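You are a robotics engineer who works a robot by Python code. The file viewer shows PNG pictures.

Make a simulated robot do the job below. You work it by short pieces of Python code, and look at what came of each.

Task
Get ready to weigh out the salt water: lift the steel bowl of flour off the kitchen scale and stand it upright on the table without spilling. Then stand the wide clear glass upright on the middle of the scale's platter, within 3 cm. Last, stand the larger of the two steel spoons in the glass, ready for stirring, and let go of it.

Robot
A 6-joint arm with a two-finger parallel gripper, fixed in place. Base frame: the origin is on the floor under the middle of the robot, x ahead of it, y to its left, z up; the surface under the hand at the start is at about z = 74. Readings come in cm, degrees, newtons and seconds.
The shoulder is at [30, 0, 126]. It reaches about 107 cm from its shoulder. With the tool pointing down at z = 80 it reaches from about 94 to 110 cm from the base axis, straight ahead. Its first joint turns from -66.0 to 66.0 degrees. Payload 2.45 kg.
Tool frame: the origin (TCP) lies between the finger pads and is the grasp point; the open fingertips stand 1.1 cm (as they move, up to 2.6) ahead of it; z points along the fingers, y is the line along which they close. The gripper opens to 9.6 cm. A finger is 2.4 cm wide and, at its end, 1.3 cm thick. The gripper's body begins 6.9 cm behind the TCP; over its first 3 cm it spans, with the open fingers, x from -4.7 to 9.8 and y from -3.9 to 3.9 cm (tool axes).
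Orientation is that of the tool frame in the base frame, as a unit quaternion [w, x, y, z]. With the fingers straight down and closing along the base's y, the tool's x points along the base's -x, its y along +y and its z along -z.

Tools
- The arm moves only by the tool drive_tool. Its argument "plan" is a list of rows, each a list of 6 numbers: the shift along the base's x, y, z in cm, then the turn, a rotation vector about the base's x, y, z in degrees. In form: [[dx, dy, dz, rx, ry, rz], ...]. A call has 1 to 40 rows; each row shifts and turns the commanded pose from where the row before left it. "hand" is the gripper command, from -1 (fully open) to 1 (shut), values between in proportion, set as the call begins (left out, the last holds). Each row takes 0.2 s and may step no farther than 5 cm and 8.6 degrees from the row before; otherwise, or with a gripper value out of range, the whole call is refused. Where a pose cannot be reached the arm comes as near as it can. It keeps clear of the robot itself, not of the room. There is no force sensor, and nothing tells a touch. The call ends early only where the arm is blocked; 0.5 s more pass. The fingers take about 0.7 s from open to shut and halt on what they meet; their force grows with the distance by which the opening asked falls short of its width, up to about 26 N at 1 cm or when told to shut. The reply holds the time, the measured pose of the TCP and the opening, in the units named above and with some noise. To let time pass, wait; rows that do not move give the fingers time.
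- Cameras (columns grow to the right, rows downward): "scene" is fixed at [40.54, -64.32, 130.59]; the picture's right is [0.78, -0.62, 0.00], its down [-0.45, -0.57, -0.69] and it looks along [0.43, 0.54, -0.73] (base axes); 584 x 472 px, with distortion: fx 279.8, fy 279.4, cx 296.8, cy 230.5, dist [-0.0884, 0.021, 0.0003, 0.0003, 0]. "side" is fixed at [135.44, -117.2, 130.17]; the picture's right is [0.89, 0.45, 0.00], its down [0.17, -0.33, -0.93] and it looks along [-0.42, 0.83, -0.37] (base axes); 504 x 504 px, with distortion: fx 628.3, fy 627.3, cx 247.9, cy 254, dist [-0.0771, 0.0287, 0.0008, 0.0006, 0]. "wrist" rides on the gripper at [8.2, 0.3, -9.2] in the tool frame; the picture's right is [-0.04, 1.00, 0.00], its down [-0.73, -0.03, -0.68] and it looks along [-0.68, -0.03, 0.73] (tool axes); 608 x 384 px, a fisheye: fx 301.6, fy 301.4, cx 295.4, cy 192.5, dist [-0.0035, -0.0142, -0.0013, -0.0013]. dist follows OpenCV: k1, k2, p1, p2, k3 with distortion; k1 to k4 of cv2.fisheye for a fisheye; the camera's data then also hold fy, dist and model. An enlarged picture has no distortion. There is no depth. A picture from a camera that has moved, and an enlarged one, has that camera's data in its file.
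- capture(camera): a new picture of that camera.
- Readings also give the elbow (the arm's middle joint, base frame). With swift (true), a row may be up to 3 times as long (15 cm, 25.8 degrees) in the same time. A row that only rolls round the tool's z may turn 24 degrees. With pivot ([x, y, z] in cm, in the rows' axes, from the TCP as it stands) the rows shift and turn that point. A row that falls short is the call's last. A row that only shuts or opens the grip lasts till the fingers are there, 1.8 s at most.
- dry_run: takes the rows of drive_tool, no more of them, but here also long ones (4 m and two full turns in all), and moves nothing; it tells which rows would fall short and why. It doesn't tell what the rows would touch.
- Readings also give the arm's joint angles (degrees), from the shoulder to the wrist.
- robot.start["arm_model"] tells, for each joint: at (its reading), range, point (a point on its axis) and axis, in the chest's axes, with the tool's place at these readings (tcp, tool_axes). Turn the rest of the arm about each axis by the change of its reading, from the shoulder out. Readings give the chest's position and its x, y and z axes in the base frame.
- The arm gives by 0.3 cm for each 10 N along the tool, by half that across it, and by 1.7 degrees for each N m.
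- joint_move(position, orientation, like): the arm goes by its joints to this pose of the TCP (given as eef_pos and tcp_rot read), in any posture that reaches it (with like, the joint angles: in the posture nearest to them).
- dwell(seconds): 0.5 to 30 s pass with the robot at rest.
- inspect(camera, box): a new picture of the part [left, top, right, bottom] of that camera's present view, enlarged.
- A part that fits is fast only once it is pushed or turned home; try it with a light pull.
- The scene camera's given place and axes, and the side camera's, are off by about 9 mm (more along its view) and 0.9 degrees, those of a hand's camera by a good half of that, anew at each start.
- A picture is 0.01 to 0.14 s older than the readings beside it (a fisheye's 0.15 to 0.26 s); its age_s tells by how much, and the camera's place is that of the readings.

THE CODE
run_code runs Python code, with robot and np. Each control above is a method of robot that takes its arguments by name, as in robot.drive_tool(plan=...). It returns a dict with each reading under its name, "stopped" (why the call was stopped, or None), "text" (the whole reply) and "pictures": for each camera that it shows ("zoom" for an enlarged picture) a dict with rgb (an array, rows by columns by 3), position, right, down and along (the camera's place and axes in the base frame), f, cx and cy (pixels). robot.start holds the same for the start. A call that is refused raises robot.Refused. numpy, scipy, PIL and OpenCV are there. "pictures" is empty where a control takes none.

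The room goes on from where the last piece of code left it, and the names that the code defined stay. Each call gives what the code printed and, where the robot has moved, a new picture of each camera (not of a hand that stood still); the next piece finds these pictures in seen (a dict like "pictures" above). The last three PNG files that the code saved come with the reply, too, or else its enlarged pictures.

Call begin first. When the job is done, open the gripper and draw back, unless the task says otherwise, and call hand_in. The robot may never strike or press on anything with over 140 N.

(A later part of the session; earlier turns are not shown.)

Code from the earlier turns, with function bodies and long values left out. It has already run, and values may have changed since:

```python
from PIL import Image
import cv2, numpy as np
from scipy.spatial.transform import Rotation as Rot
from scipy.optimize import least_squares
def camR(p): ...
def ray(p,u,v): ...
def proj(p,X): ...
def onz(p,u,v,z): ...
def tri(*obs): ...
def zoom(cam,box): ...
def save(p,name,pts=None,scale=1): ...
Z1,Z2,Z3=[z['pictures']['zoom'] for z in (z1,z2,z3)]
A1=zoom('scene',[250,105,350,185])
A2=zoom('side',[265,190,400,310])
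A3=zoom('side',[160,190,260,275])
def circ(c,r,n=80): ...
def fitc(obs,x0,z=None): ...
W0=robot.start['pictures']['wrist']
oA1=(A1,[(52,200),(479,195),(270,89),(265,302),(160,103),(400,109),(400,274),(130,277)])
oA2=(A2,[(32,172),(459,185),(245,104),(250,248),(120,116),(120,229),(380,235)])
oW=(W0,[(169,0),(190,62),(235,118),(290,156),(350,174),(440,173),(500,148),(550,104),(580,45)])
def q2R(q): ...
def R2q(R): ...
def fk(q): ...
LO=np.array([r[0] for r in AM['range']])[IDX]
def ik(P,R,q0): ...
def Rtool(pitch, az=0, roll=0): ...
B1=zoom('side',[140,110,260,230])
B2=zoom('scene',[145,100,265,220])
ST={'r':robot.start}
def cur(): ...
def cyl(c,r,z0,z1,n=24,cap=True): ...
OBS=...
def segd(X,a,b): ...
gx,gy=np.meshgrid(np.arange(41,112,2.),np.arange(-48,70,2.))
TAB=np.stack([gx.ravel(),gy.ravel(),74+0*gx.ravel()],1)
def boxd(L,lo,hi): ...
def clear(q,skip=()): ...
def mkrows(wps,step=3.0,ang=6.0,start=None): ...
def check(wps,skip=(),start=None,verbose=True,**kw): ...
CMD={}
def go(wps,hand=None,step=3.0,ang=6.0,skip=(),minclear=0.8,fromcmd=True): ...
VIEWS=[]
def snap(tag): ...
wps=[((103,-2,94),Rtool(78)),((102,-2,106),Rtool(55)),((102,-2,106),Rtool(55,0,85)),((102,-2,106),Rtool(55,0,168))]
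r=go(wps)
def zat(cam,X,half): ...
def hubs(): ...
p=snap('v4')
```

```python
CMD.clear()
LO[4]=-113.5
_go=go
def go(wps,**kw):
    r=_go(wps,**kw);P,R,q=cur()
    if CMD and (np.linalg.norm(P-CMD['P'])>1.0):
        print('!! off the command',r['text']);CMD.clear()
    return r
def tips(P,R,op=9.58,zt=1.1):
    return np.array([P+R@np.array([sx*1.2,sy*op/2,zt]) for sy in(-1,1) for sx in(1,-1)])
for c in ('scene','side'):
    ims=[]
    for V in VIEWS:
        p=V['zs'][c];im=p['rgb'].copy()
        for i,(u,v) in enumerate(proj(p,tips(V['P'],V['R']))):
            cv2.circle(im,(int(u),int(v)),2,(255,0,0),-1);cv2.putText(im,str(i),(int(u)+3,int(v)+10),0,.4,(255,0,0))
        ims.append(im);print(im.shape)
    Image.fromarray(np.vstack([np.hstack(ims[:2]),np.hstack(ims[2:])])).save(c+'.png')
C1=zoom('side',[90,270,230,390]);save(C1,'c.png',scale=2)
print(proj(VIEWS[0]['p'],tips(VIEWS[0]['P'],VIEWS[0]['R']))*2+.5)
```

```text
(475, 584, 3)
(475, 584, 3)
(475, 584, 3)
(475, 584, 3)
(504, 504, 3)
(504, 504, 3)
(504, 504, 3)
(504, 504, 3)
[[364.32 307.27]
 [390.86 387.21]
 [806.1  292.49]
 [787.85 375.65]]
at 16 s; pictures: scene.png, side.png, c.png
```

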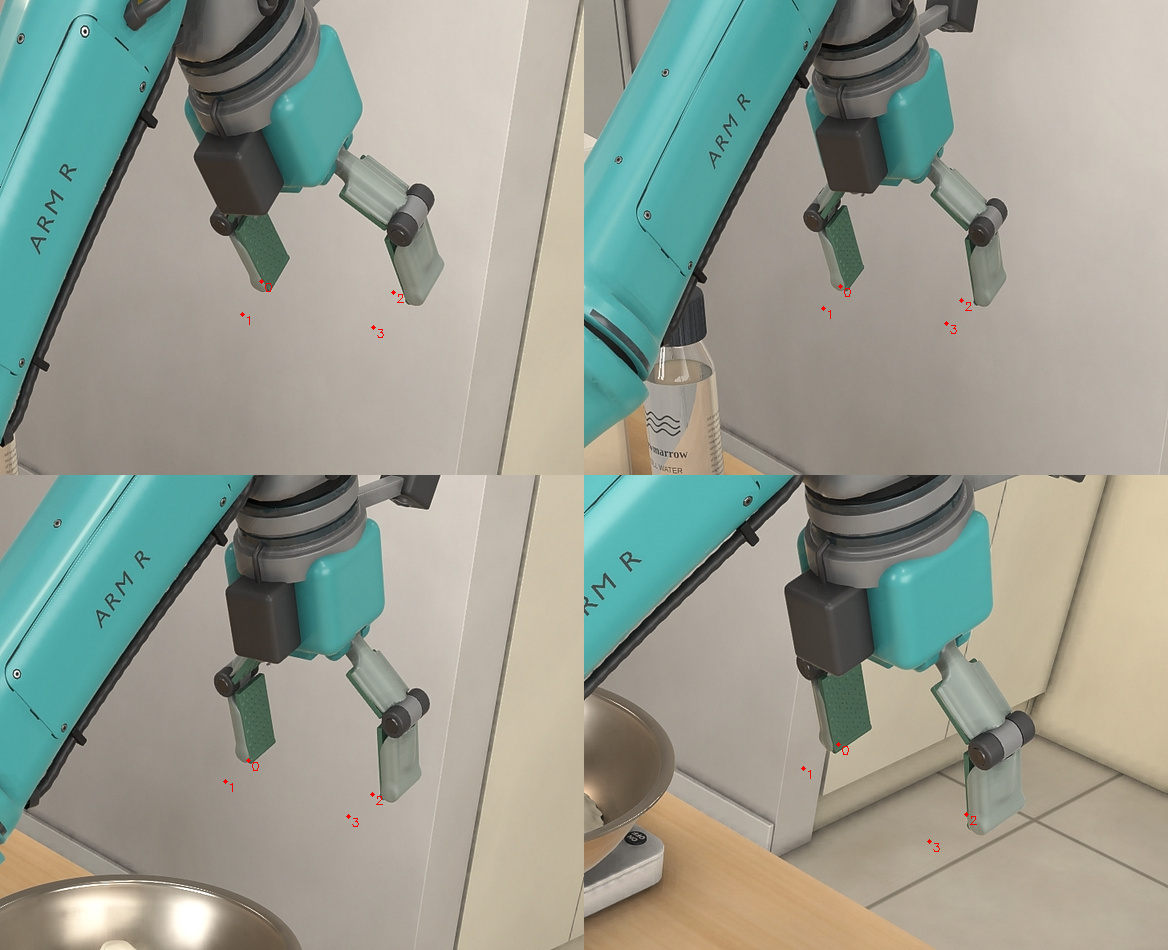

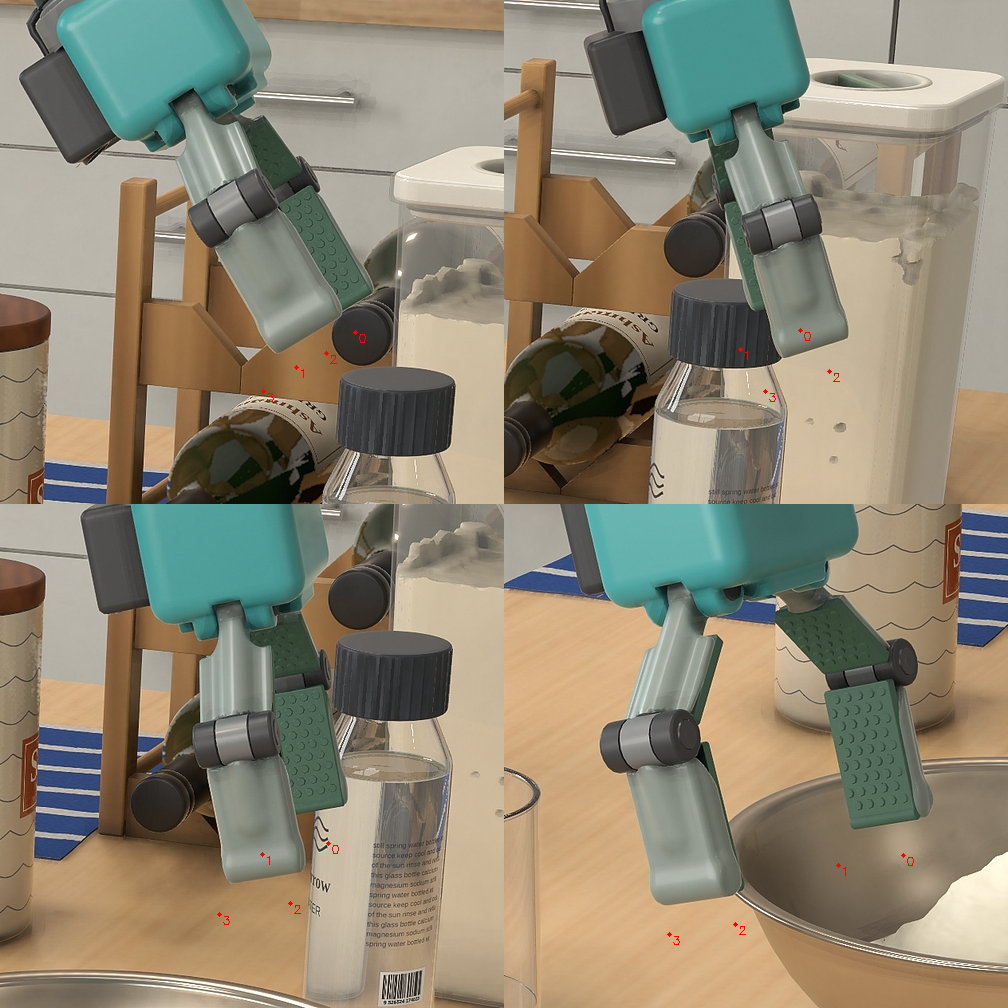

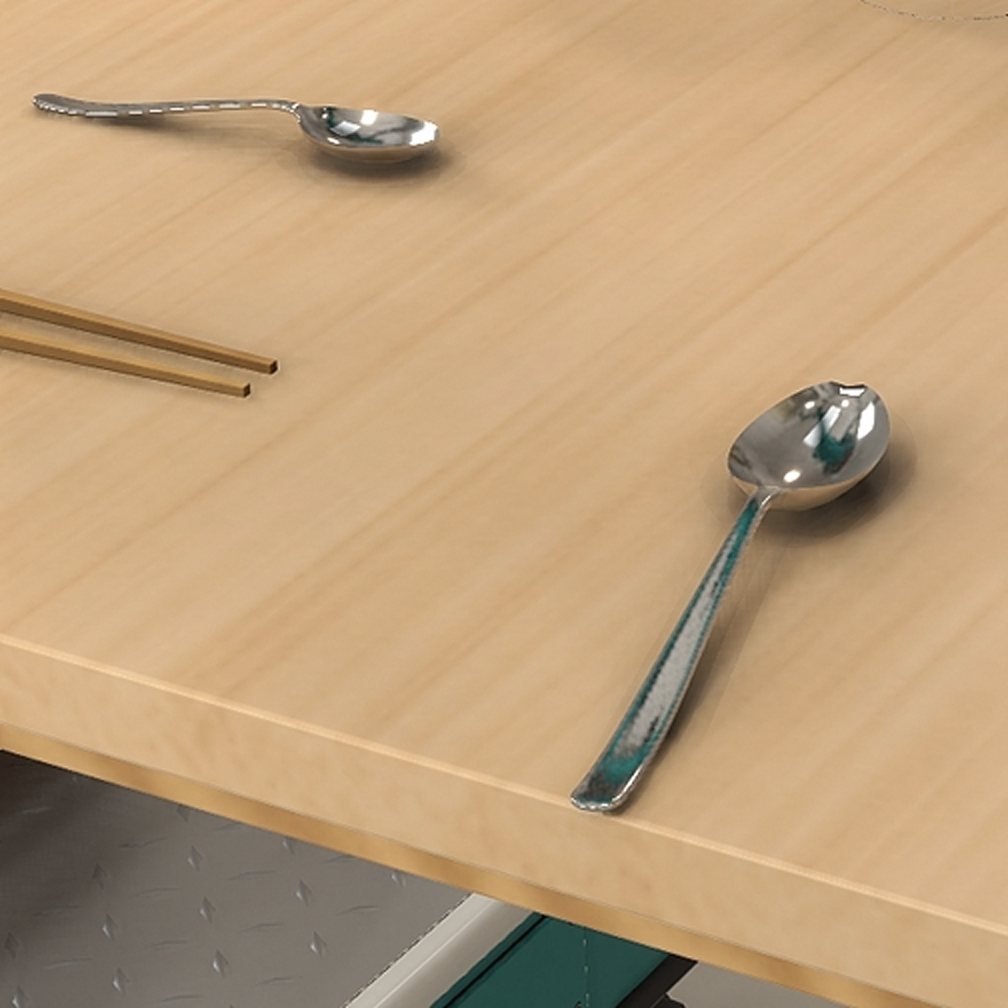

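```python
def w2(pts): return [((u+.5)/2-.5,(v+.5)/2-.5) for u,v in pts]
V0=dict(p=W0,P=np.array(robot.start['eef_pos']),R=q2R(robot.start['tcp_rot']))
def kind(p):
    if abs(p['position'][0]-40.54)<.01 and abs(p['position'][1]+64.32)<.01: return 0
    if abs(p['position'][0]-135.44)<.01: return 1
    return 2
def fix(p,cal=None):
    cal=CAL if cal is None else cal
    if p.get('fixed'): return p
    c=cal[kind(p)*6:kind(p)*6+6];M=camR(p)
    q=dict(p);q['position']=np.array(p['position'])+M.T@c[:3]
    M2=Rot.from_rotvec(np.radians(c[3:])).as_matrix()@M
    q['right'],q['down'],q['along']=M2;q['fixed']=True
    return q
v1,v2,v3,v4=[V['p'] for V in VIEWS[:4]]
TO=[] # (pic,V,idx,u,v,sigma)
for i,obs in enumerate([[(0,289,259),(1,269,291),(3,409,304)],[(0,863,267),(1,846,288),(3,974,302)],[(0,275,740),(1,252,761),(3,381,797)],[(0,872,730),(1,838,753),(3,968,826)]]):
    for k,u,v in obs: TO.append((VIEWS[i]['zs']['scene'],VIEWS[i],k,u-584*(i%2),v-475*(i//2),2.))
for i,obs in enumerate([[(0,374,292)],[(1,751,309)],[(0,342,807)],[(0,916,821),(1,853,829),(2,742,892)]]):
    for k,u,v in obs: TO.append((VIEWS[i]['zs']['side'],VIEWS[i],k,u-504*(i%2),v-504*(i//2),3.))
TO+=[(A1,V0,2,395,101,2.),(A1,V0,3,426,89,2.),(A2,V0,2,368,147,2.),(A2,V0,3,411,151,2.)]
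for k,(u,v) in enumerate(w2([(361,319),(388,393),(786,304),(768,381)])): TO.append((v1,VIEWS[0],k,u,v,1.))
PT={'spend':[(v1,*w2([(952,555)])[0]),(v2,*w2([(1006,577)])[0]),(v3,*w2([(1008,464)])[0]),(v4,*w2([(891,348)])[0]),(Z3,517,226),(C1,*w2([(592,806)])[0])],
 'sptip':[(v2,*w2([(881,600)])[0]),(v4,*w2([(635,463)])[0]),(Z3,360,131),(C1,*w2([(850,384)])[0])],
 'spneck':[(v4,*w2([(726,430)])[0]),(Z3,409,158),(C1,*w2([(768,490)])[0]),(v2,*w2([(930,595)])[0])],
 'onoff':[(v4,*w2([(137,255)])[0]),(A1,434,281),(A2,358,343)],
 'ch1':[(v4,*w2([(711,608)])[0]),(Z3,270,235),(C1,*w2([(274,366)])[0])],
 'ch2':[(v4,*w2([(728,603)])[0]),(Z3,280,243),(C1,*w2([(247,390)])[0])],
 'timer':[(B1,160,450),(B2,210,360)],
 'fl1':[(v1,*w2([(769,113)])[0]),(v2,*w2([(902,62)])[0])],
 }
RIM=[oA1,oA2,oW,(v1,w2([(235,425),(410,253),(612,445),(440,630),(540,305),(560,575)])),(v2,w2([(402,432),(630,246),(600,622),(480,296),(470,568),(750,573)])),
     (v3,w2([(172,345),(375,145),(626,385),(430,575),(250,182),(560,228),(570,515)])),(v4,w2([(160,609),(30,249)]))]
FAR=[(v1,w2([(300,166),(525,187),(757,226),(940,271)])),(v2,w2([(150,21),(375,43),(625,108),(850,201),(1005,284)])),(v3,w2([(275,29),(535,27),(803,68),(1000,132)])),(v4,w2([(150,97),(355,2)])),(A1,[(470,228),(583,293)]),(Z3,[(480,3),(583,63)])]
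RGT=[(v1,w2([(991,380)])),(v2,w2([(1030,541)])),(v3,w2([(1028,412),(960,548)])),(v4,w2([(870,90),(886,326),(866,630)]))]
names=list(PT)
def pixsig(p): return 0.7 if kind(p)==2 else 2.0
def resid(x,rep=False):
    cal=x[:18];out={};cache={}
    def F(p):
        if id(p) not in cache: cache[id(p)]=fix(p,cal)
        return cache[id(p)]
    out['prior']=cal/np.array([.6,.6,1,.6,.6,.6]*2+[.35,.35,.5,.35,.35,.35])
    bx,by,bz,br,tz,xf,yr,yaw,zt,hw=x[18:28]
    out['p2']=np.array([(tz-74)/.6,(zt-1.1)/.1,(hw-1.2)/.1])
    out['tips']=np.concatenate([(proj(F(p),V['P']+V['R']@np.array([hw*(1,-1)[k%2],4.79*(-1,1)[k//2],zt]))[0]-(u,v))/s for p,V,k,u,v,s in TO])
    for i,n in enumerate(names):
        X=x[28+3*i:31+3*i];out[n]=np.concatenate([(proj(F(p),X)[0]-(u,v))/pixsig(p) for p,u,v in PT[n]])
    out['rim']=np.array([(np.hypot(*(onz(F(p),u,v,bz)[:2]-(bx,by)))-br)/.2 for p,pts in RIM for u,v in pts])
    e1=np.array([np.cos(yaw),np.sin(yaw),0]);e2=np.array([-np.sin(yaw),np.cos(yaw),0])
    out['far']=np.array([(onz(F(p),u,v,tz)@e1-xf)/.25 for p,pts in FAR for u,v in pts])
    out['rgt']=np.array([(onz(F(p),u,v,tz)@e2-yr)/.35 for p,pts in RGT for u,v in pts])
    if rep:
        for k,v in out.items(): print(k,np.round(v,1))
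    return np.concatenate(list(out.values()))
x0=np.r_[np.zeros(18),93,4,85,12,74,111,-46,0,1.1,1.2,np.concatenate([tri(*PT[n])[0] for n in names])]
s=least_squares(resid,x0,loss='soft_l1');resid(s.x,True);CAL=s.x[:18];XB=s.x
print('cal',CAL.reshape(3,6));print('bowl',s.x[18:22],'table',s.x[22:26],s.x[26:28])
for i,n in enumerate(names): print(n,s.x[28+3*i:31+3*i])
```

```text
prior [-0.2 -0.   2.1  0.1  1.3  0.6  0.4 -0.1  0.9  1.   0.5 -0.1  0.7 -0.5 -1.4  0.1 -1.   0.2]
p2 [-0.   0.  -0.4]
tips [ 0.1 -0.7  0.4 -0.2 -2.2 -0.6  0.2 -0.2  0.6  0.4 -0.8  0.5  0.2  0.9 -0.   0.6 -0.9  0.3  0.7 -0.5 -0.1  0.2  0.4  0.8 -0.8  0.2  2.7  0.4  0.8
 -0.4 -0.3 -0.3 -0.4  0.3  1.2 -0.5 -0.3 -0.5 -0.5 -0.2 -0.8 -1.5 -1.7 -0.3  0.8 -0.  -0.4 -0.5 -1.9  0.6 -0.6  0.2]
spend [-0.3 -0.6 -0.  -0.4  0.7  0.  -0.   0.2 -0.3  0.1 -0.2 -0.2]
sptip [ 0.8 -1.6 -0.2  2.   0.2  0.5  0.1  0.2]
spneck [ 0.4  0.8 -0.4 -0.   0.6  0.3  0.1 -0.4]
onoff [-0.4 -0.2  0.1  0.1 -0.4  0.1]
ch1 [-0.   0.3  0.1 -0.3 -0.   0.3]
ch2 [-0.1  0.1  0.2 -0.1 -0.1  0.1]
timer [ 0.1 -0.2  0.   0.3]
fl1 [ 0.1 -0.2 -0.1  0.1]
rim [ 0.6 -0.2 -0.5  1.3  0.1  0.8 -0.4  0.6  0.9 -0.1  0.8 -0.1 -1.4  0.1 -1.4  0.1  1.2  1.6  1.9  1.1  0.8 -0.1 -0.4  0.1 -0.8 -0.9 -0.2  0.3 -1.8
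 -0.6  1.2 -0.  -0.5  0.6 -2.5 -1.3 -0.3 -0.2 -0.2  0.4 -0.1 -0.1 -1.   0.1 -0.1]
far [ 0.  -0.4 -0.2  0.1 -0.6  0.4  0.7  0.2  0.2  0.3 -0.3 -0.1 -0.2 -0.3  0.4 -0.1  0.2 -0.2 -0.1]
rgt [-0.5 -1.7  0.6  1.1  0.2  0.4 -0.6]
cal [[-0.1  -0.02  2.12  0.08  0.76  0.34]
 [ 0.24 -0.06  0.92  0.58  0.29 -0.06]
 [ 0.23 -0.16 -0.7   0.02 -0.36  0.06]]
bowl [93.52  4.95 83.84 12.14] table [ 73.97 111.97 -45.76   0.01] [1.1  1.16]
spend [ 85.35 -45.42  74.21]
sptip [ 81.41 -27.11  75.3 ]
spneck [ 82.63 -33.13  75.43]
onoff [102.34  -0.23  76.75]
ch1 [ 65.79 -31.16  74.04]
ch2 [ 65.95 -32.56  74.04]
timer [53.37  6.33 79.8 ]
fl1 [150.85 -44.77   1.96]
at 16 s; pictures: none, as the robot has not moved
```

```python
f=fix
print('glass rim',fitc([(f(A3),[(224,178),(415,171),(320,143),(320,204)]),(f(B2),[(357,276),(472,265),(415,240),(415,305)])],[70,0,84,4]))
print('glass bot',fitc([(f(A3),[(232,372),(415,367),(322,404)]),(f(B2),[(381,378),(487,365)])],[70,0,74,4],z=74.1))
print('bottle',onz(f(v2),*w2([(262,250)])[0],74),'cap',tri((f(v2),*w2([(55,370)])[0]),(f(VIEWS[2]['zs']['side']),394,645-504),(f(Z1),333,14)))
print('can',onz(f(v2),*w2([(124,515)])[0],74),onz(f(v2),*w2([(80,461)])[0],74),onz(f(Z2),281,187,74))
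print('box',onz(f(v2),*w2([(97,160)])[0],74),onz(f(v2),*w2([(85,255)])[0],74))
print('scale corners',[onz(f(A2),u,v,76.7) for u,v in [(118,315),(372,367),(440,275)]],[onz(f(A1),u,v,76.7) for u,v in [(282,381),(467,290)]])
print('flour',tri((f(A1),260,168),(f(A2),248,157)))
# bowl profile from silhouette: for each z the largest radius allowed by the silhouette rays
BC=XB[18:20]
def prof(p,pts,zs):
    return [min(np.hypot(*(onz(p,u,v,z)[:2]-BC)) for u,v in pts) for z in zs]
def dens(pts):
    pts=np.array(pts,float);t=np.linspace(0,len(pts)-1,200);return np.stack([np.interp(t,range(len(pts)),pts[:,i]) for i in(0,1)],1)
zs=np.arange(77,84.1,.5)
print(zs)
print(np.array(prof(f(A2),dens([(56,207),(72,235),(90,259),(112,280),(135,295),(170,309),(215,319),(260,322)]),zs)))
print(np.array(prof(f(A2),dens([(430,222),(415,243),(398,265),(380,283),(355,300),(320,313),(260,322)]),zs)))
D1=zoom('side',[270,205,354,289]);D2=zoom('side',[310,205,394,289])
save(f(D1),'a.png',circ([*BC,83.84],12.14),2);save(f(D2),'b.png',circ([*BC,83.84],12.14),2)
```

```text
glass rim (array([68.84,  1.69, 83.64,  4.31]), array([-0.02,  0.04, -0.04, -0.07, -0.  , -0.  ,  0.01,  0.08]))
glass bot (array([68.86,  1.75, 74.1 ,  4.29]), array([-0.05, -0.04,  0.01,  0.05,  0.04,  0.  ]))
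bottle [96.81 31.19 74.  ] cap (array([96.54, 30.9 , 95.42]), [0.05, 0.07, 0.04])
can [68.08 44.93 74.  ] [72.38 50.29 74.  ] [70.08 45.59 74.  ]
box [100.54  48.28  74.  ] [92.79 48.56 74.  ]
scale corners [array([88.89, -2.46, 76.7 ]), array([104.  ,  -2.84,  76.7 ]), array([103.7 ,  11.64,  76.7 ])] [array([88.6 , -2.72, 76.7 ]), array([103.29,  -2.16,  76.7 ])]
flour (array([93.48,  5.52, 84.53]), [0.06, 0.06])
[77.  77.5 78.  78.5 79.  79.5 80.  80.5 81.  81.5 82.  82.5 83.  83.5 84. ]
[ 6.05  7.11  7.96  8.55  9.02  9.45  9.8  10.15 10.44 10.71 10.98 11.27 11.69 12.23 12.88]
[ 6.03  7.05  7.92  8.46  8.91  9.28  9.6   9.89 10.18 10.45 10.72 10.99 11.37 11.89 12.53]
at 16 s; pictures: a.png, b.png
```

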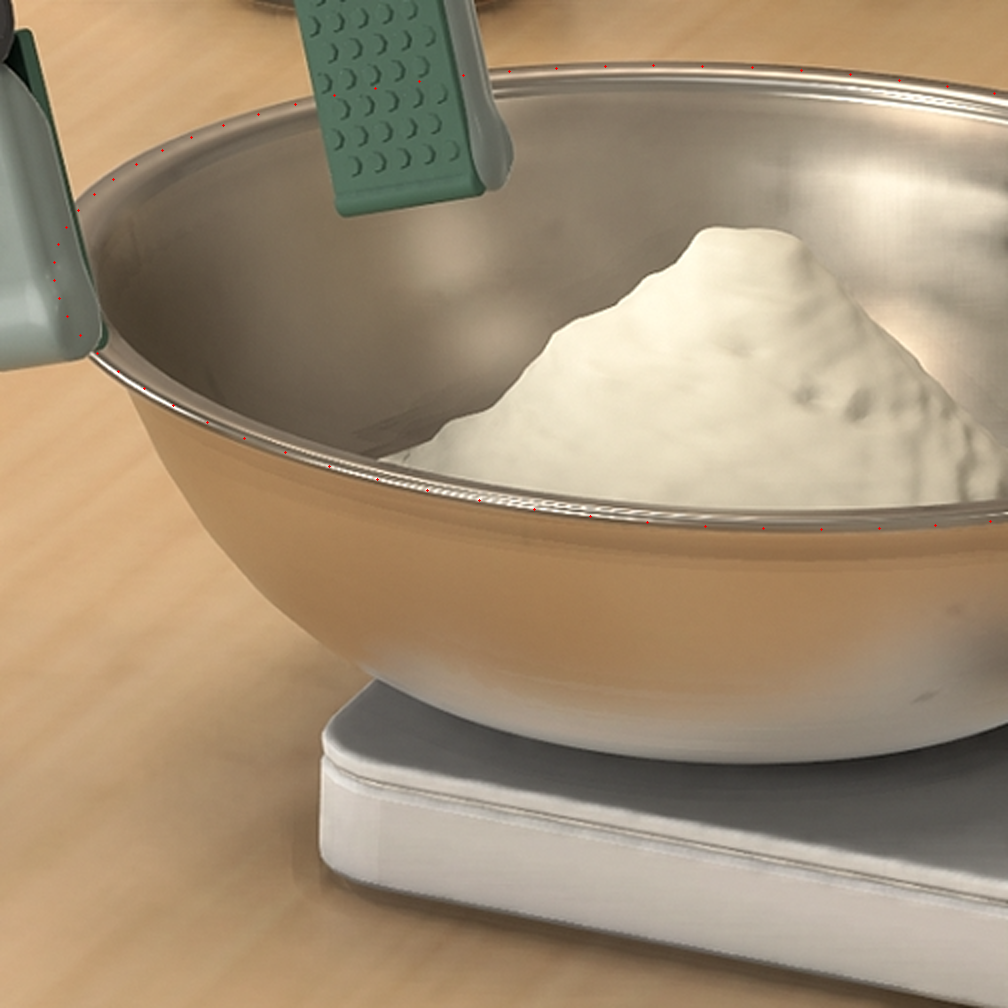

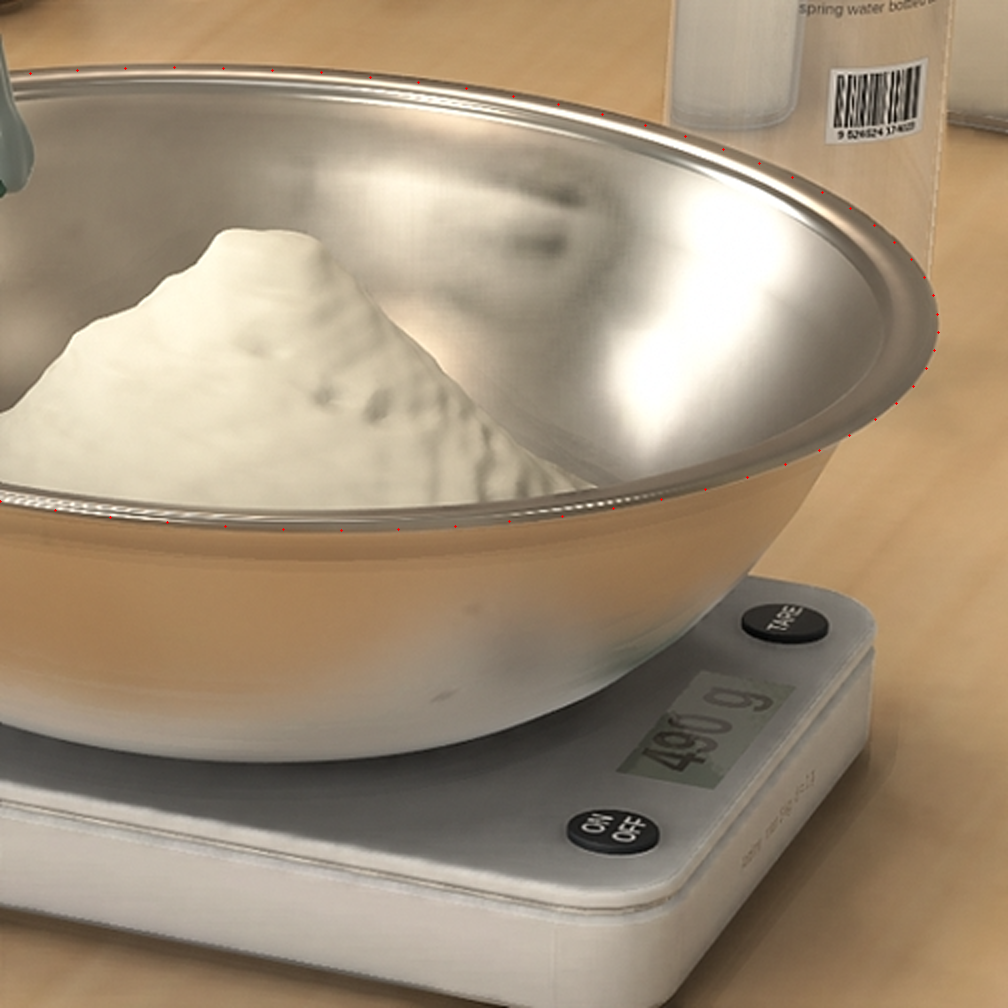

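```python
GL=np.array([68.85,1.7]);BC=XB[18:20].copy()
def bowlpts(c,dz=0): return np.vstack([circ([c[0],c[1],z+dz],r,48) for z,r in [(84,12.15),(82,10.9),(80,9.7),(78,8),(84.6,1),(82,4)]])
sx,sy=np.meshgrid(np.linspace(87.8,105,10),np.linspace(-3.5,13,10))
OBS={'timer':cyl((53.4,6.3),3.1,74,80),'sbowl':cyl((54.5,20.3),4.7,74,78),'glass':cyl(GL,4.35,74,83.7),
     'bowl':bowlpts(BC),'scale':np.stack([sx.ravel(),sy.ravel(),76.8+0*sx.ravel()],1),
     'can':cyl((69,50),5,74,92),'bottle':cyl((96.6,31),3.5,74,96),'box':cyl((96.5,55),7,74,100)}
def pol(r,az,z): return np.array([30+r*np.cos(np.radians(az)),r*np.sin(np.radians(az)),z])
azb=np.degrees(np.arctan2(BC[1],BC[0]-30));rb=np.hypot(BC[0]-30,BC[1])
Rg=Rtool(57,azb,90);Pg=pol(rb-11.15,azb,83.06);print(azb,Pg,Rg)
pre=Pg-Rg[:,2]*7
wps=[(pol(68,-22,96),Rtool(62,-22,130)),(pol(62,-22,96),Rtool(57,-22,90)),(pol(48,-22,94),Rtool(57,-22,90)),(pol(48,-8,94),Rtool(57,-8,90)),(pol(48,azb,93),Rg),(pre,Rg)]
check(wps+[(Pg,Rg)])
r=go(wps,hand=0.22)
p=snap('pre');save(f(p),'a.png',np.vstack([circ([*BC,83.84],12.14,160),circ([*GL,83.64],4.31)]),2)
```

```text
4.4577850561273555 [82.4   4.09 83.06] [[-0.08  0.84  0.54]
 [ 1.    0.07  0.04]
 [-0.    0.54 -0.84]]
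rows 32 ikerr 0.00 maxjstep 5.7 q [ -4.45   2.63   0.   123.39   0.01 -93.03  90.  ] elbow [36.13  0.48 81.75] [(('fore', 'timer'), 0.9), (('elbow', 'table'), 2.5), (('fore', 'table'), 3.2), (('hand', 'glass'), 3.5)]
rows 29 ikerr 0.00 maxjstep 5.7 q [  -4.45    3.03    0.    133.31    0.01 -103.34   90.  ] elbow [36.44  0.5  81.8 ] [(('elbow', 'table'), 2.5), (('fore', 'timer'), 3.1), (('fore', 'table'), 3.2), (('elbow', 'timer'), 4.0)]
at [78.24  3.84 89.03] err [-0.36  0.05  0.1 ] [-0.01 -0.41  0.19] open 3.71 q [  -4.6    2.6    0.   134.3    0.  -103.4   90. ]
at 23 s; pictures: scene, wrist, side, a.png
```

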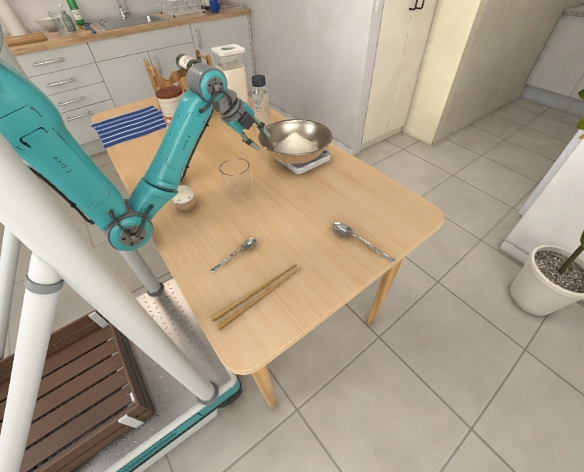

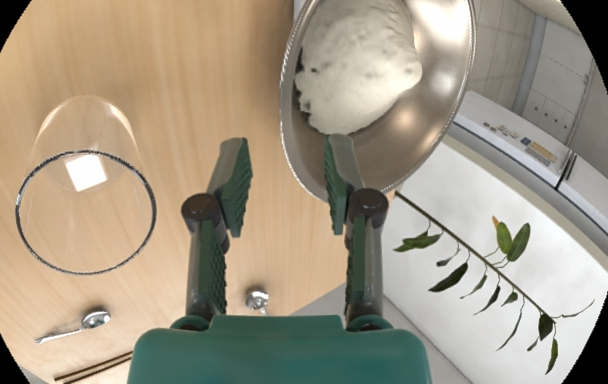

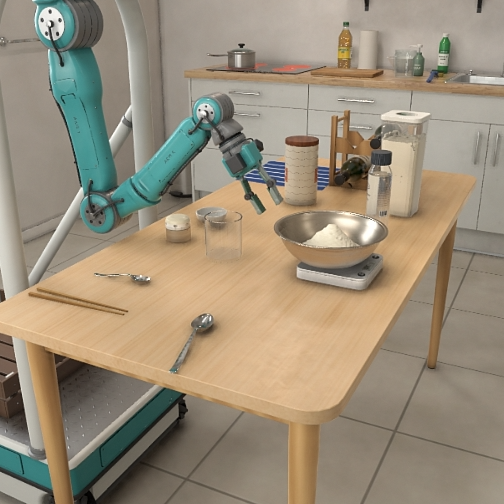

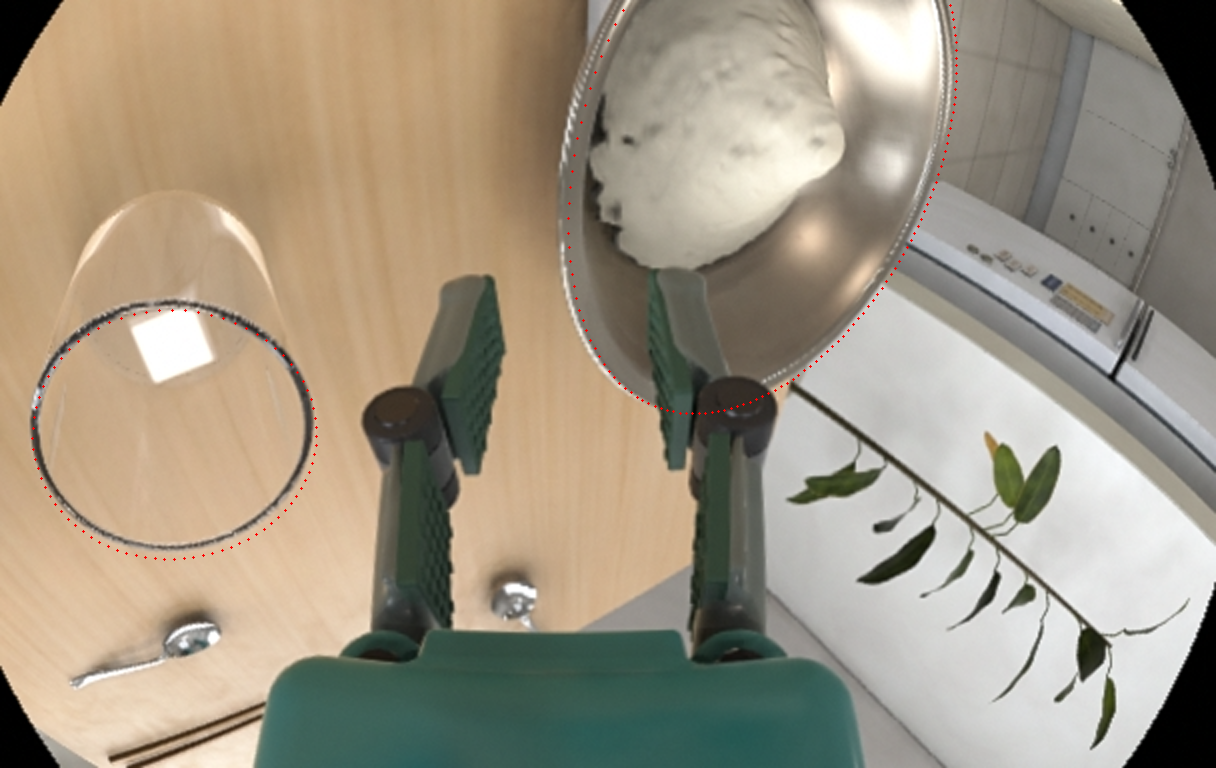

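```python
v5=VIEWS[-1]['p']
RIM.append((v5,w2([(559,215),(569,115),(620,0),(574,320),(620,391),(950,0),(953,70),(935,185),(890,278),(830,345),(785,380)])))
GRIM=[(A3,[(224,178),(415,171),(320,143),(320,204)]),(B2,[(357,276),(472,265),(415,240),(415,305)]),(v5,w2([(31,425),(170,299),(313,425),(170,551)]))]
PT['ch1'].append((v5,*w2([(265,707)])[0])) if False else None
def resid2(x):
    g=x[-4:];cal=x[:18]
    return np.r_[resid(x[:-4]),[(np.hypot(*(onz(fix(p,cal),u,v,g[2])[:2]-g[:2]))-g[3])/.08 for p,pts in GRIM for u,v in pts]]
s=least_squares(resid2,np.r_[XB,68.85,1.7,83.64,4.31],loss='soft_l1');XB2=s.x;CAL=s.x[:18]
print('cal',CAL.reshape(3,6));print('bowl',s.x[18:22],'table',s.x[22:26],'glass',s.x[-4:]);print(np.round(s.fun[-12:],1));resid(s.x[:-4],True)
BC=s.x[18:20].copy();BZ,BR=s.x[20:22];GL=s.x[-4:-2].copy()
hd=22;u=np.array([np.cos(np.radians(hd)),np.sin(np.radians(hd)),0])
Rg=Rtool(57,hd,90);Pg=np.array([*BC,BZ])-u*BR+1.2*Rg[:,2]+0.4*Rg[:,1];pre=Pg-Rg[:,2]*6
print(Pg);check([(pre+[0,0,1],Rg),(pre,Rg),(Pg,Rg)])
```

```text
cal [[-0.11 -0.07  1.98  0.16  0.8   0.28]
 [ 0.03 -0.03  0.87  0.6   0.18 -0.02]
 [ 0.29 -0.17 -0.73  0.02 -0.22  0.11]]
bowl [93.46  5.02 83.77 12.2 ] table [ 73.86 112.   -45.76   0.01] glass [68.84  1.91 83.5   4.32]
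[ 0.5 -0.2 -0.5 -1.1  0.   0.3  0.5  0.8 -0.5  0.3 -0.1 -0.3]
prior [-0.2 -0.1  2.   0.3  1.3  0.5  0.1 -0.1  0.9  1.   0.3 -0.   0.8 -0.5 -1.5  0.1 -0.6  0.3]
p2 [-0.2  0.3 -0.3]
tips [ 0.1 -0.6  0.5 -0.1 -2.1 -0.5  0.3 -0.2  0.7  0.4 -0.7  0.5  0.3  0.9  0.1  0.7 -0.8  0.3  0.8 -0.5  0.   0.1  0.4  0.7 -0.9  0.2  2.3  0.4  0.6
 -0.5 -0.2 -0.5 -0.3  0.   1.5 -0.8 -0.1 -0.6 -0.3 -0.3 -1.3 -1.6 -2.2 -0.4  0.7 -0.1 -0.5 -0.7 -2.7  0.6 -1.3  0.2]
spend [-0.2 -0.4  0.1 -0.3  0.8  0.  -0.1  0.3 -0.4  0.1 -0.1 -0. ]
sptip [ 0.8 -1.7 -0.3  1.7  0.3  0.5  0.   0.1]
spneck [ 0.3  0.7 -0.4 -0.   0.5  0.3  0.2 -0.4]
onoff [-0.1 -0.3 -0.2 -0.2 -0.4  0.1]
ch1 [-0.2  0.1  0.2 -0.4 -0.2  0.2]
ch2 [-0.2 -0.   0.3 -0.2 -0.3 -0. ]
timer [ 0.2 -0.3  0.   0.5]
fl1 [ 0.  -0.1 -0.   0.1]
rim [ 0.2 -0.1 -0.6  0.8  0.   0.8 -0.7 -0.   0.4  0.1  0.5 -0.2 -2.  -0.2 -1.4  0.2  1.4  1.8  2.1  1.3  0.9 -0.1 -0.5 -0.1 -0.9 -0.9 -0.1  0.2 -1.7
 -0.7  0.8 -0.1 -0.6  0.2 -2.8 -1.2 -0.3 -0.1 -0.2  0.4 -0.1  0.  -1.   0.2 -0.1  0.7  1.1  0.2  0.7  0.7  0.5 -1.7  0.9  1.6 -1.  -1.1]
far [ 0.  -0.4 -0.2  0.1 -0.7  0.4  0.6  0.1  0.1  0.3 -0.3 -0.1 -0.3 -0.1  0.6 -0.1  0.2 -0.2 -0.2]
rgt [-0.4 -1.6  0.6  1.1  0.1  0.3 -0.6]
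[83.07  0.82 82.98]
rows 6 ikerr 0.00 maxjstep 7.2 q [  5.06   4.43   0.   121.1   14.41 -95.32  68.17] elbow [37.51 -0.67 81.97] [(('fore', 'timer'), 2.2), (('elbow', 'table'), 2.4), (('hand', 'glass'), 3.1), (('fore', 'table'), 3.3)]
at 23 s; pictures: none, as the robot has not moved
```

```python
OBS['bowl']=bowlpts(BC);OBS['glass']=cyl(GL,4.35,74,83.7)
r=go([(pre+[0,0,0.7],Rg),(pre,Rg)],step=2,ang=4,fromcmd=False)
r=go([(Pg-Rg[:,2]*2.0,Rg)],step=1,fromcmd=False)
p=snap('pre2');save(f(p),'a.png',np.vstack([circ([*BC,BZ],BR,160),circ([*GL,83.5],4.32)]),2)
z=zat('side',Pg,42);save(f(z),'b.png',None,2)
z=zat('scene',Pg,36);save(f(z),'c.png',None,2)
```

```text
rows 6 ikerr 0.00 maxjstep 4.4 q [   7.24    5.01    0.    129.15   15.92 -104.08   68.82] elbow [37.92 -1.01 82.05] [(('elbow', 'table'), 2.4), (('fore', 'table'), 3.3), (('fore', 'timer'), 3.4), (('elbow', 'timer'), 5.5)]
at [80.25 -0.47 88.02] err [ 0.21 -0.06  0.01] [-0.13  0.18 -0.42] open 3.71 q [   7.1    5.3    0.   129.1   15.5 -104.3   69.2]
rows 4 ikerr 0.00 maxjstep 1.6 q [  5.75   4.48   0.   123.87  14.85 -98.18  68.35] elbow [37.53 -0.76 81.97] [(('elbow', 'table'), 2.5), (('fore', 'timer'), 2.9), (('fore', 'table'), 3.4), (('hand', 'glass'), 4.5)]
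at [82.02  0.61 84.59] err [-0.04  0.2  -0.07] [0.23 0.04 0.19] open 3.71 q [  5.6   4.4   0.  124.3  15.  -98.4  68.6]
at 27 s; pictures: scene, wrist, side, a.png, b.png, c.png
```

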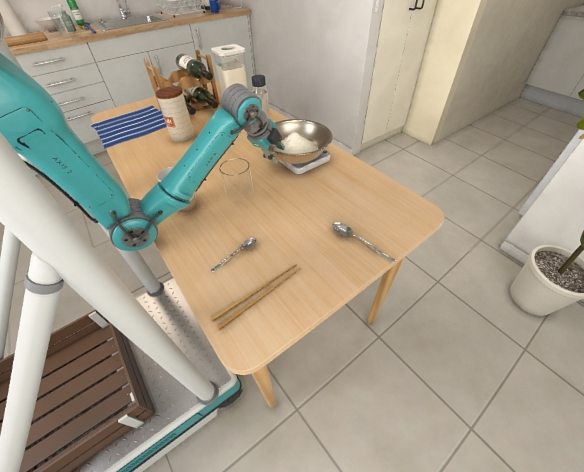

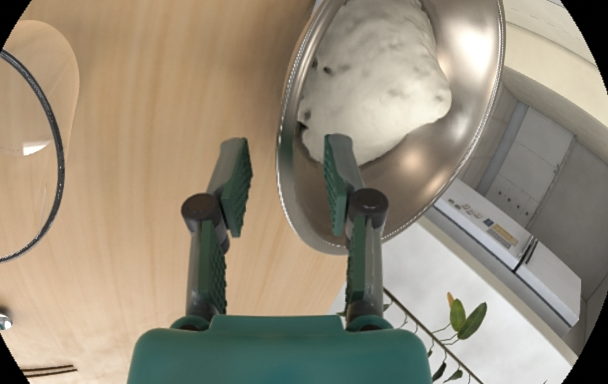

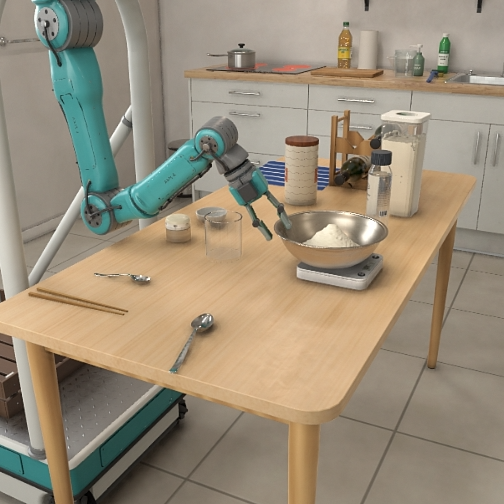

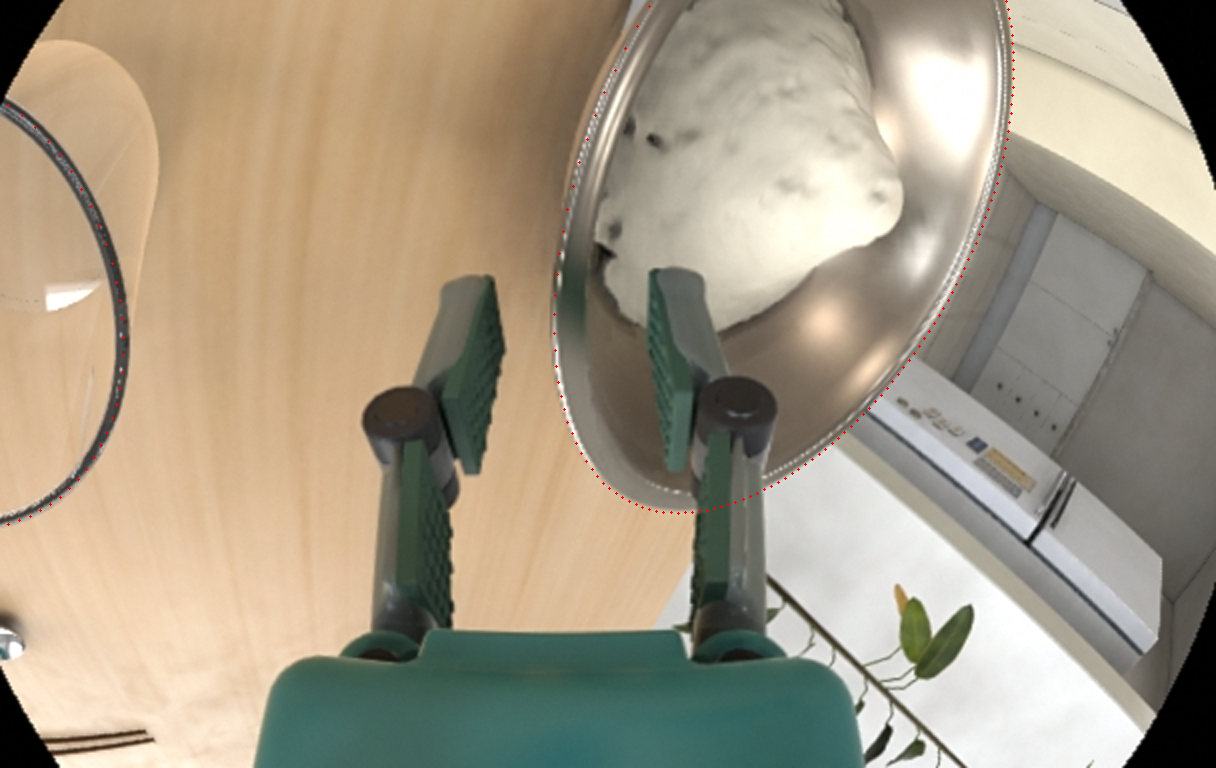

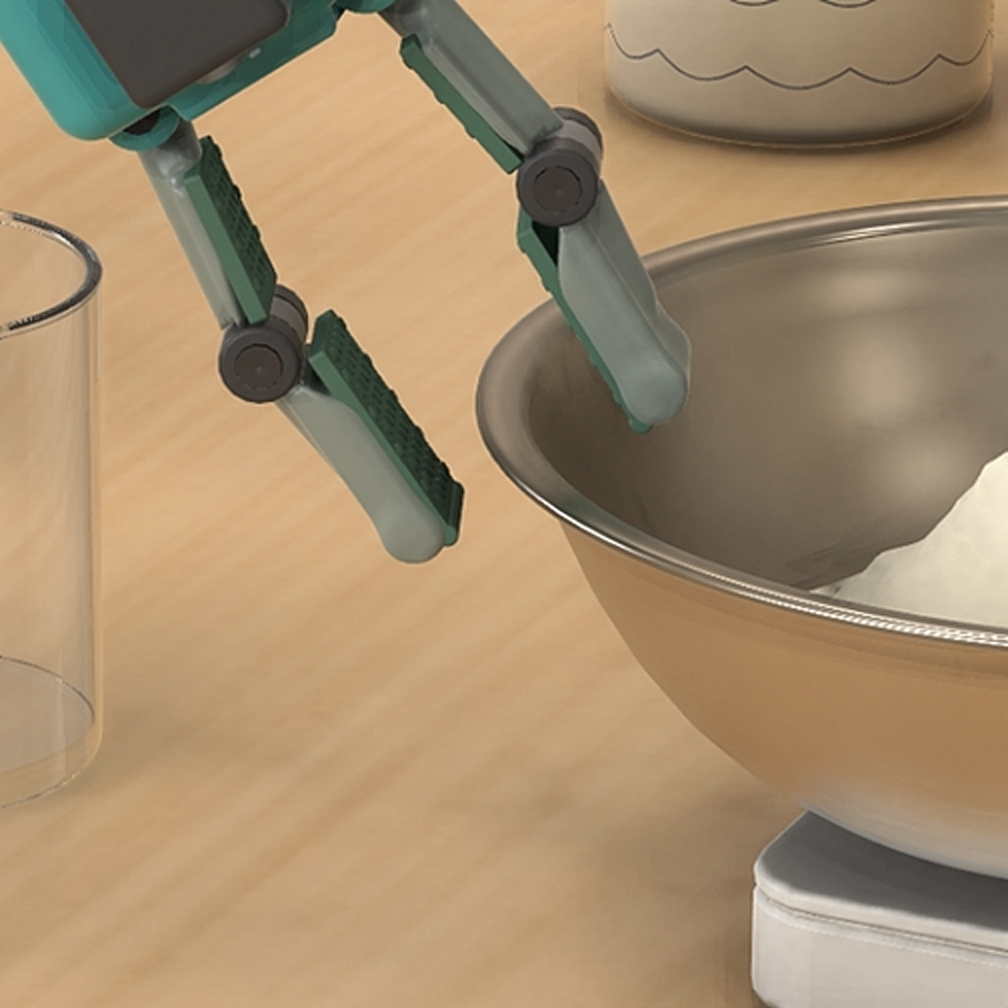

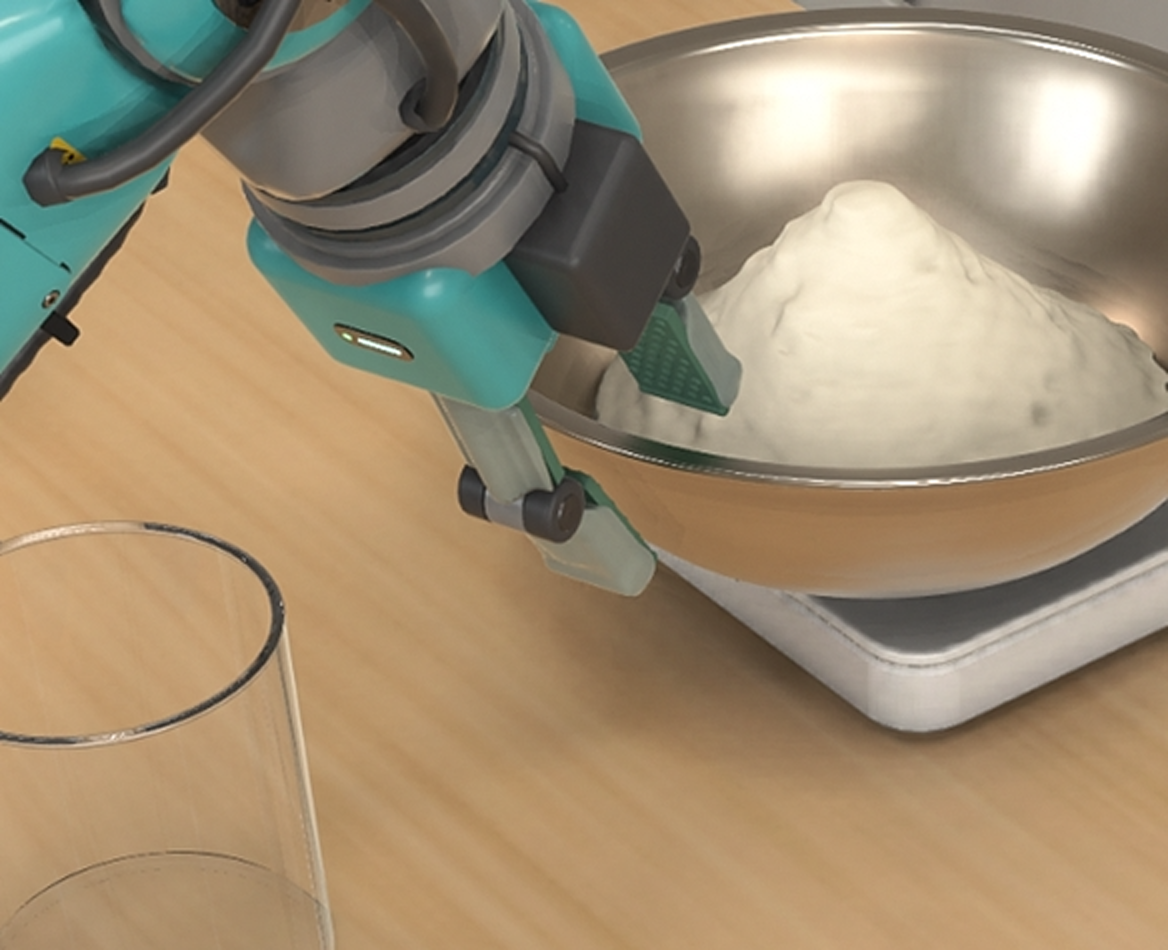

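```python
def hand(h,n=4):
    r=robot.drive_tool(plan=[[0]*6]*n,hand=h);ST['r']=r;print('hand',h,'open',r['opening'],'at',r['eef_pos'],r['stopped']);return r
def hcmd(op): return 1-2*op/9.6
r=go([(Pg,Rg)],step=1,fromcmd=False)
hand(hcmd(2.0));hand(hcmd(1.2));hand(1,6)
P,R,q=cur();print(np.degrees(Rot.from_matrix(R@Rg.T).as_rotvec()))
p=snap('closed');save(f(p),'a.png',np.vstack([circ([*BC,BZ],BR,160)]),2)
z=zoom('side',[250,180,400,300]);save(f(z),'b.png',circ([*BC,BZ],BR,160),2)
```

```text
rows 2 ikerr 0.00 maxjstep 1.8 q [  5.06   4.43   0.   121.1   14.41 -95.32  68.17] elbow [37.51 -0.67 81.97] [(('fore', 'timer'), 2.2), (('elbow', 'table'), 2.6), (('hand', 'glass'), 3.1), (('fore', 'table'), 3.4)]
at [83.14  0.86 83.09] err [0.07 0.04 0.11] [-0.26 -0.24  0.29] open 3.71 q [  5.1   4.4   0.  121.5  14.4 -95.4  67.9]
hand 0.5833333333333333 open 2.01 at [83.1, 0.86, 83.04] None
hand 0.75 open 1.18 at [83.23, 0.59, 82.94] None
hand 1 open 0.94 at [83.19, 0.78, 83.18] None
[-0.45 -0.45  0.48]
at 33 s; pictures: scene, wrist, side, a.png, b.png
```

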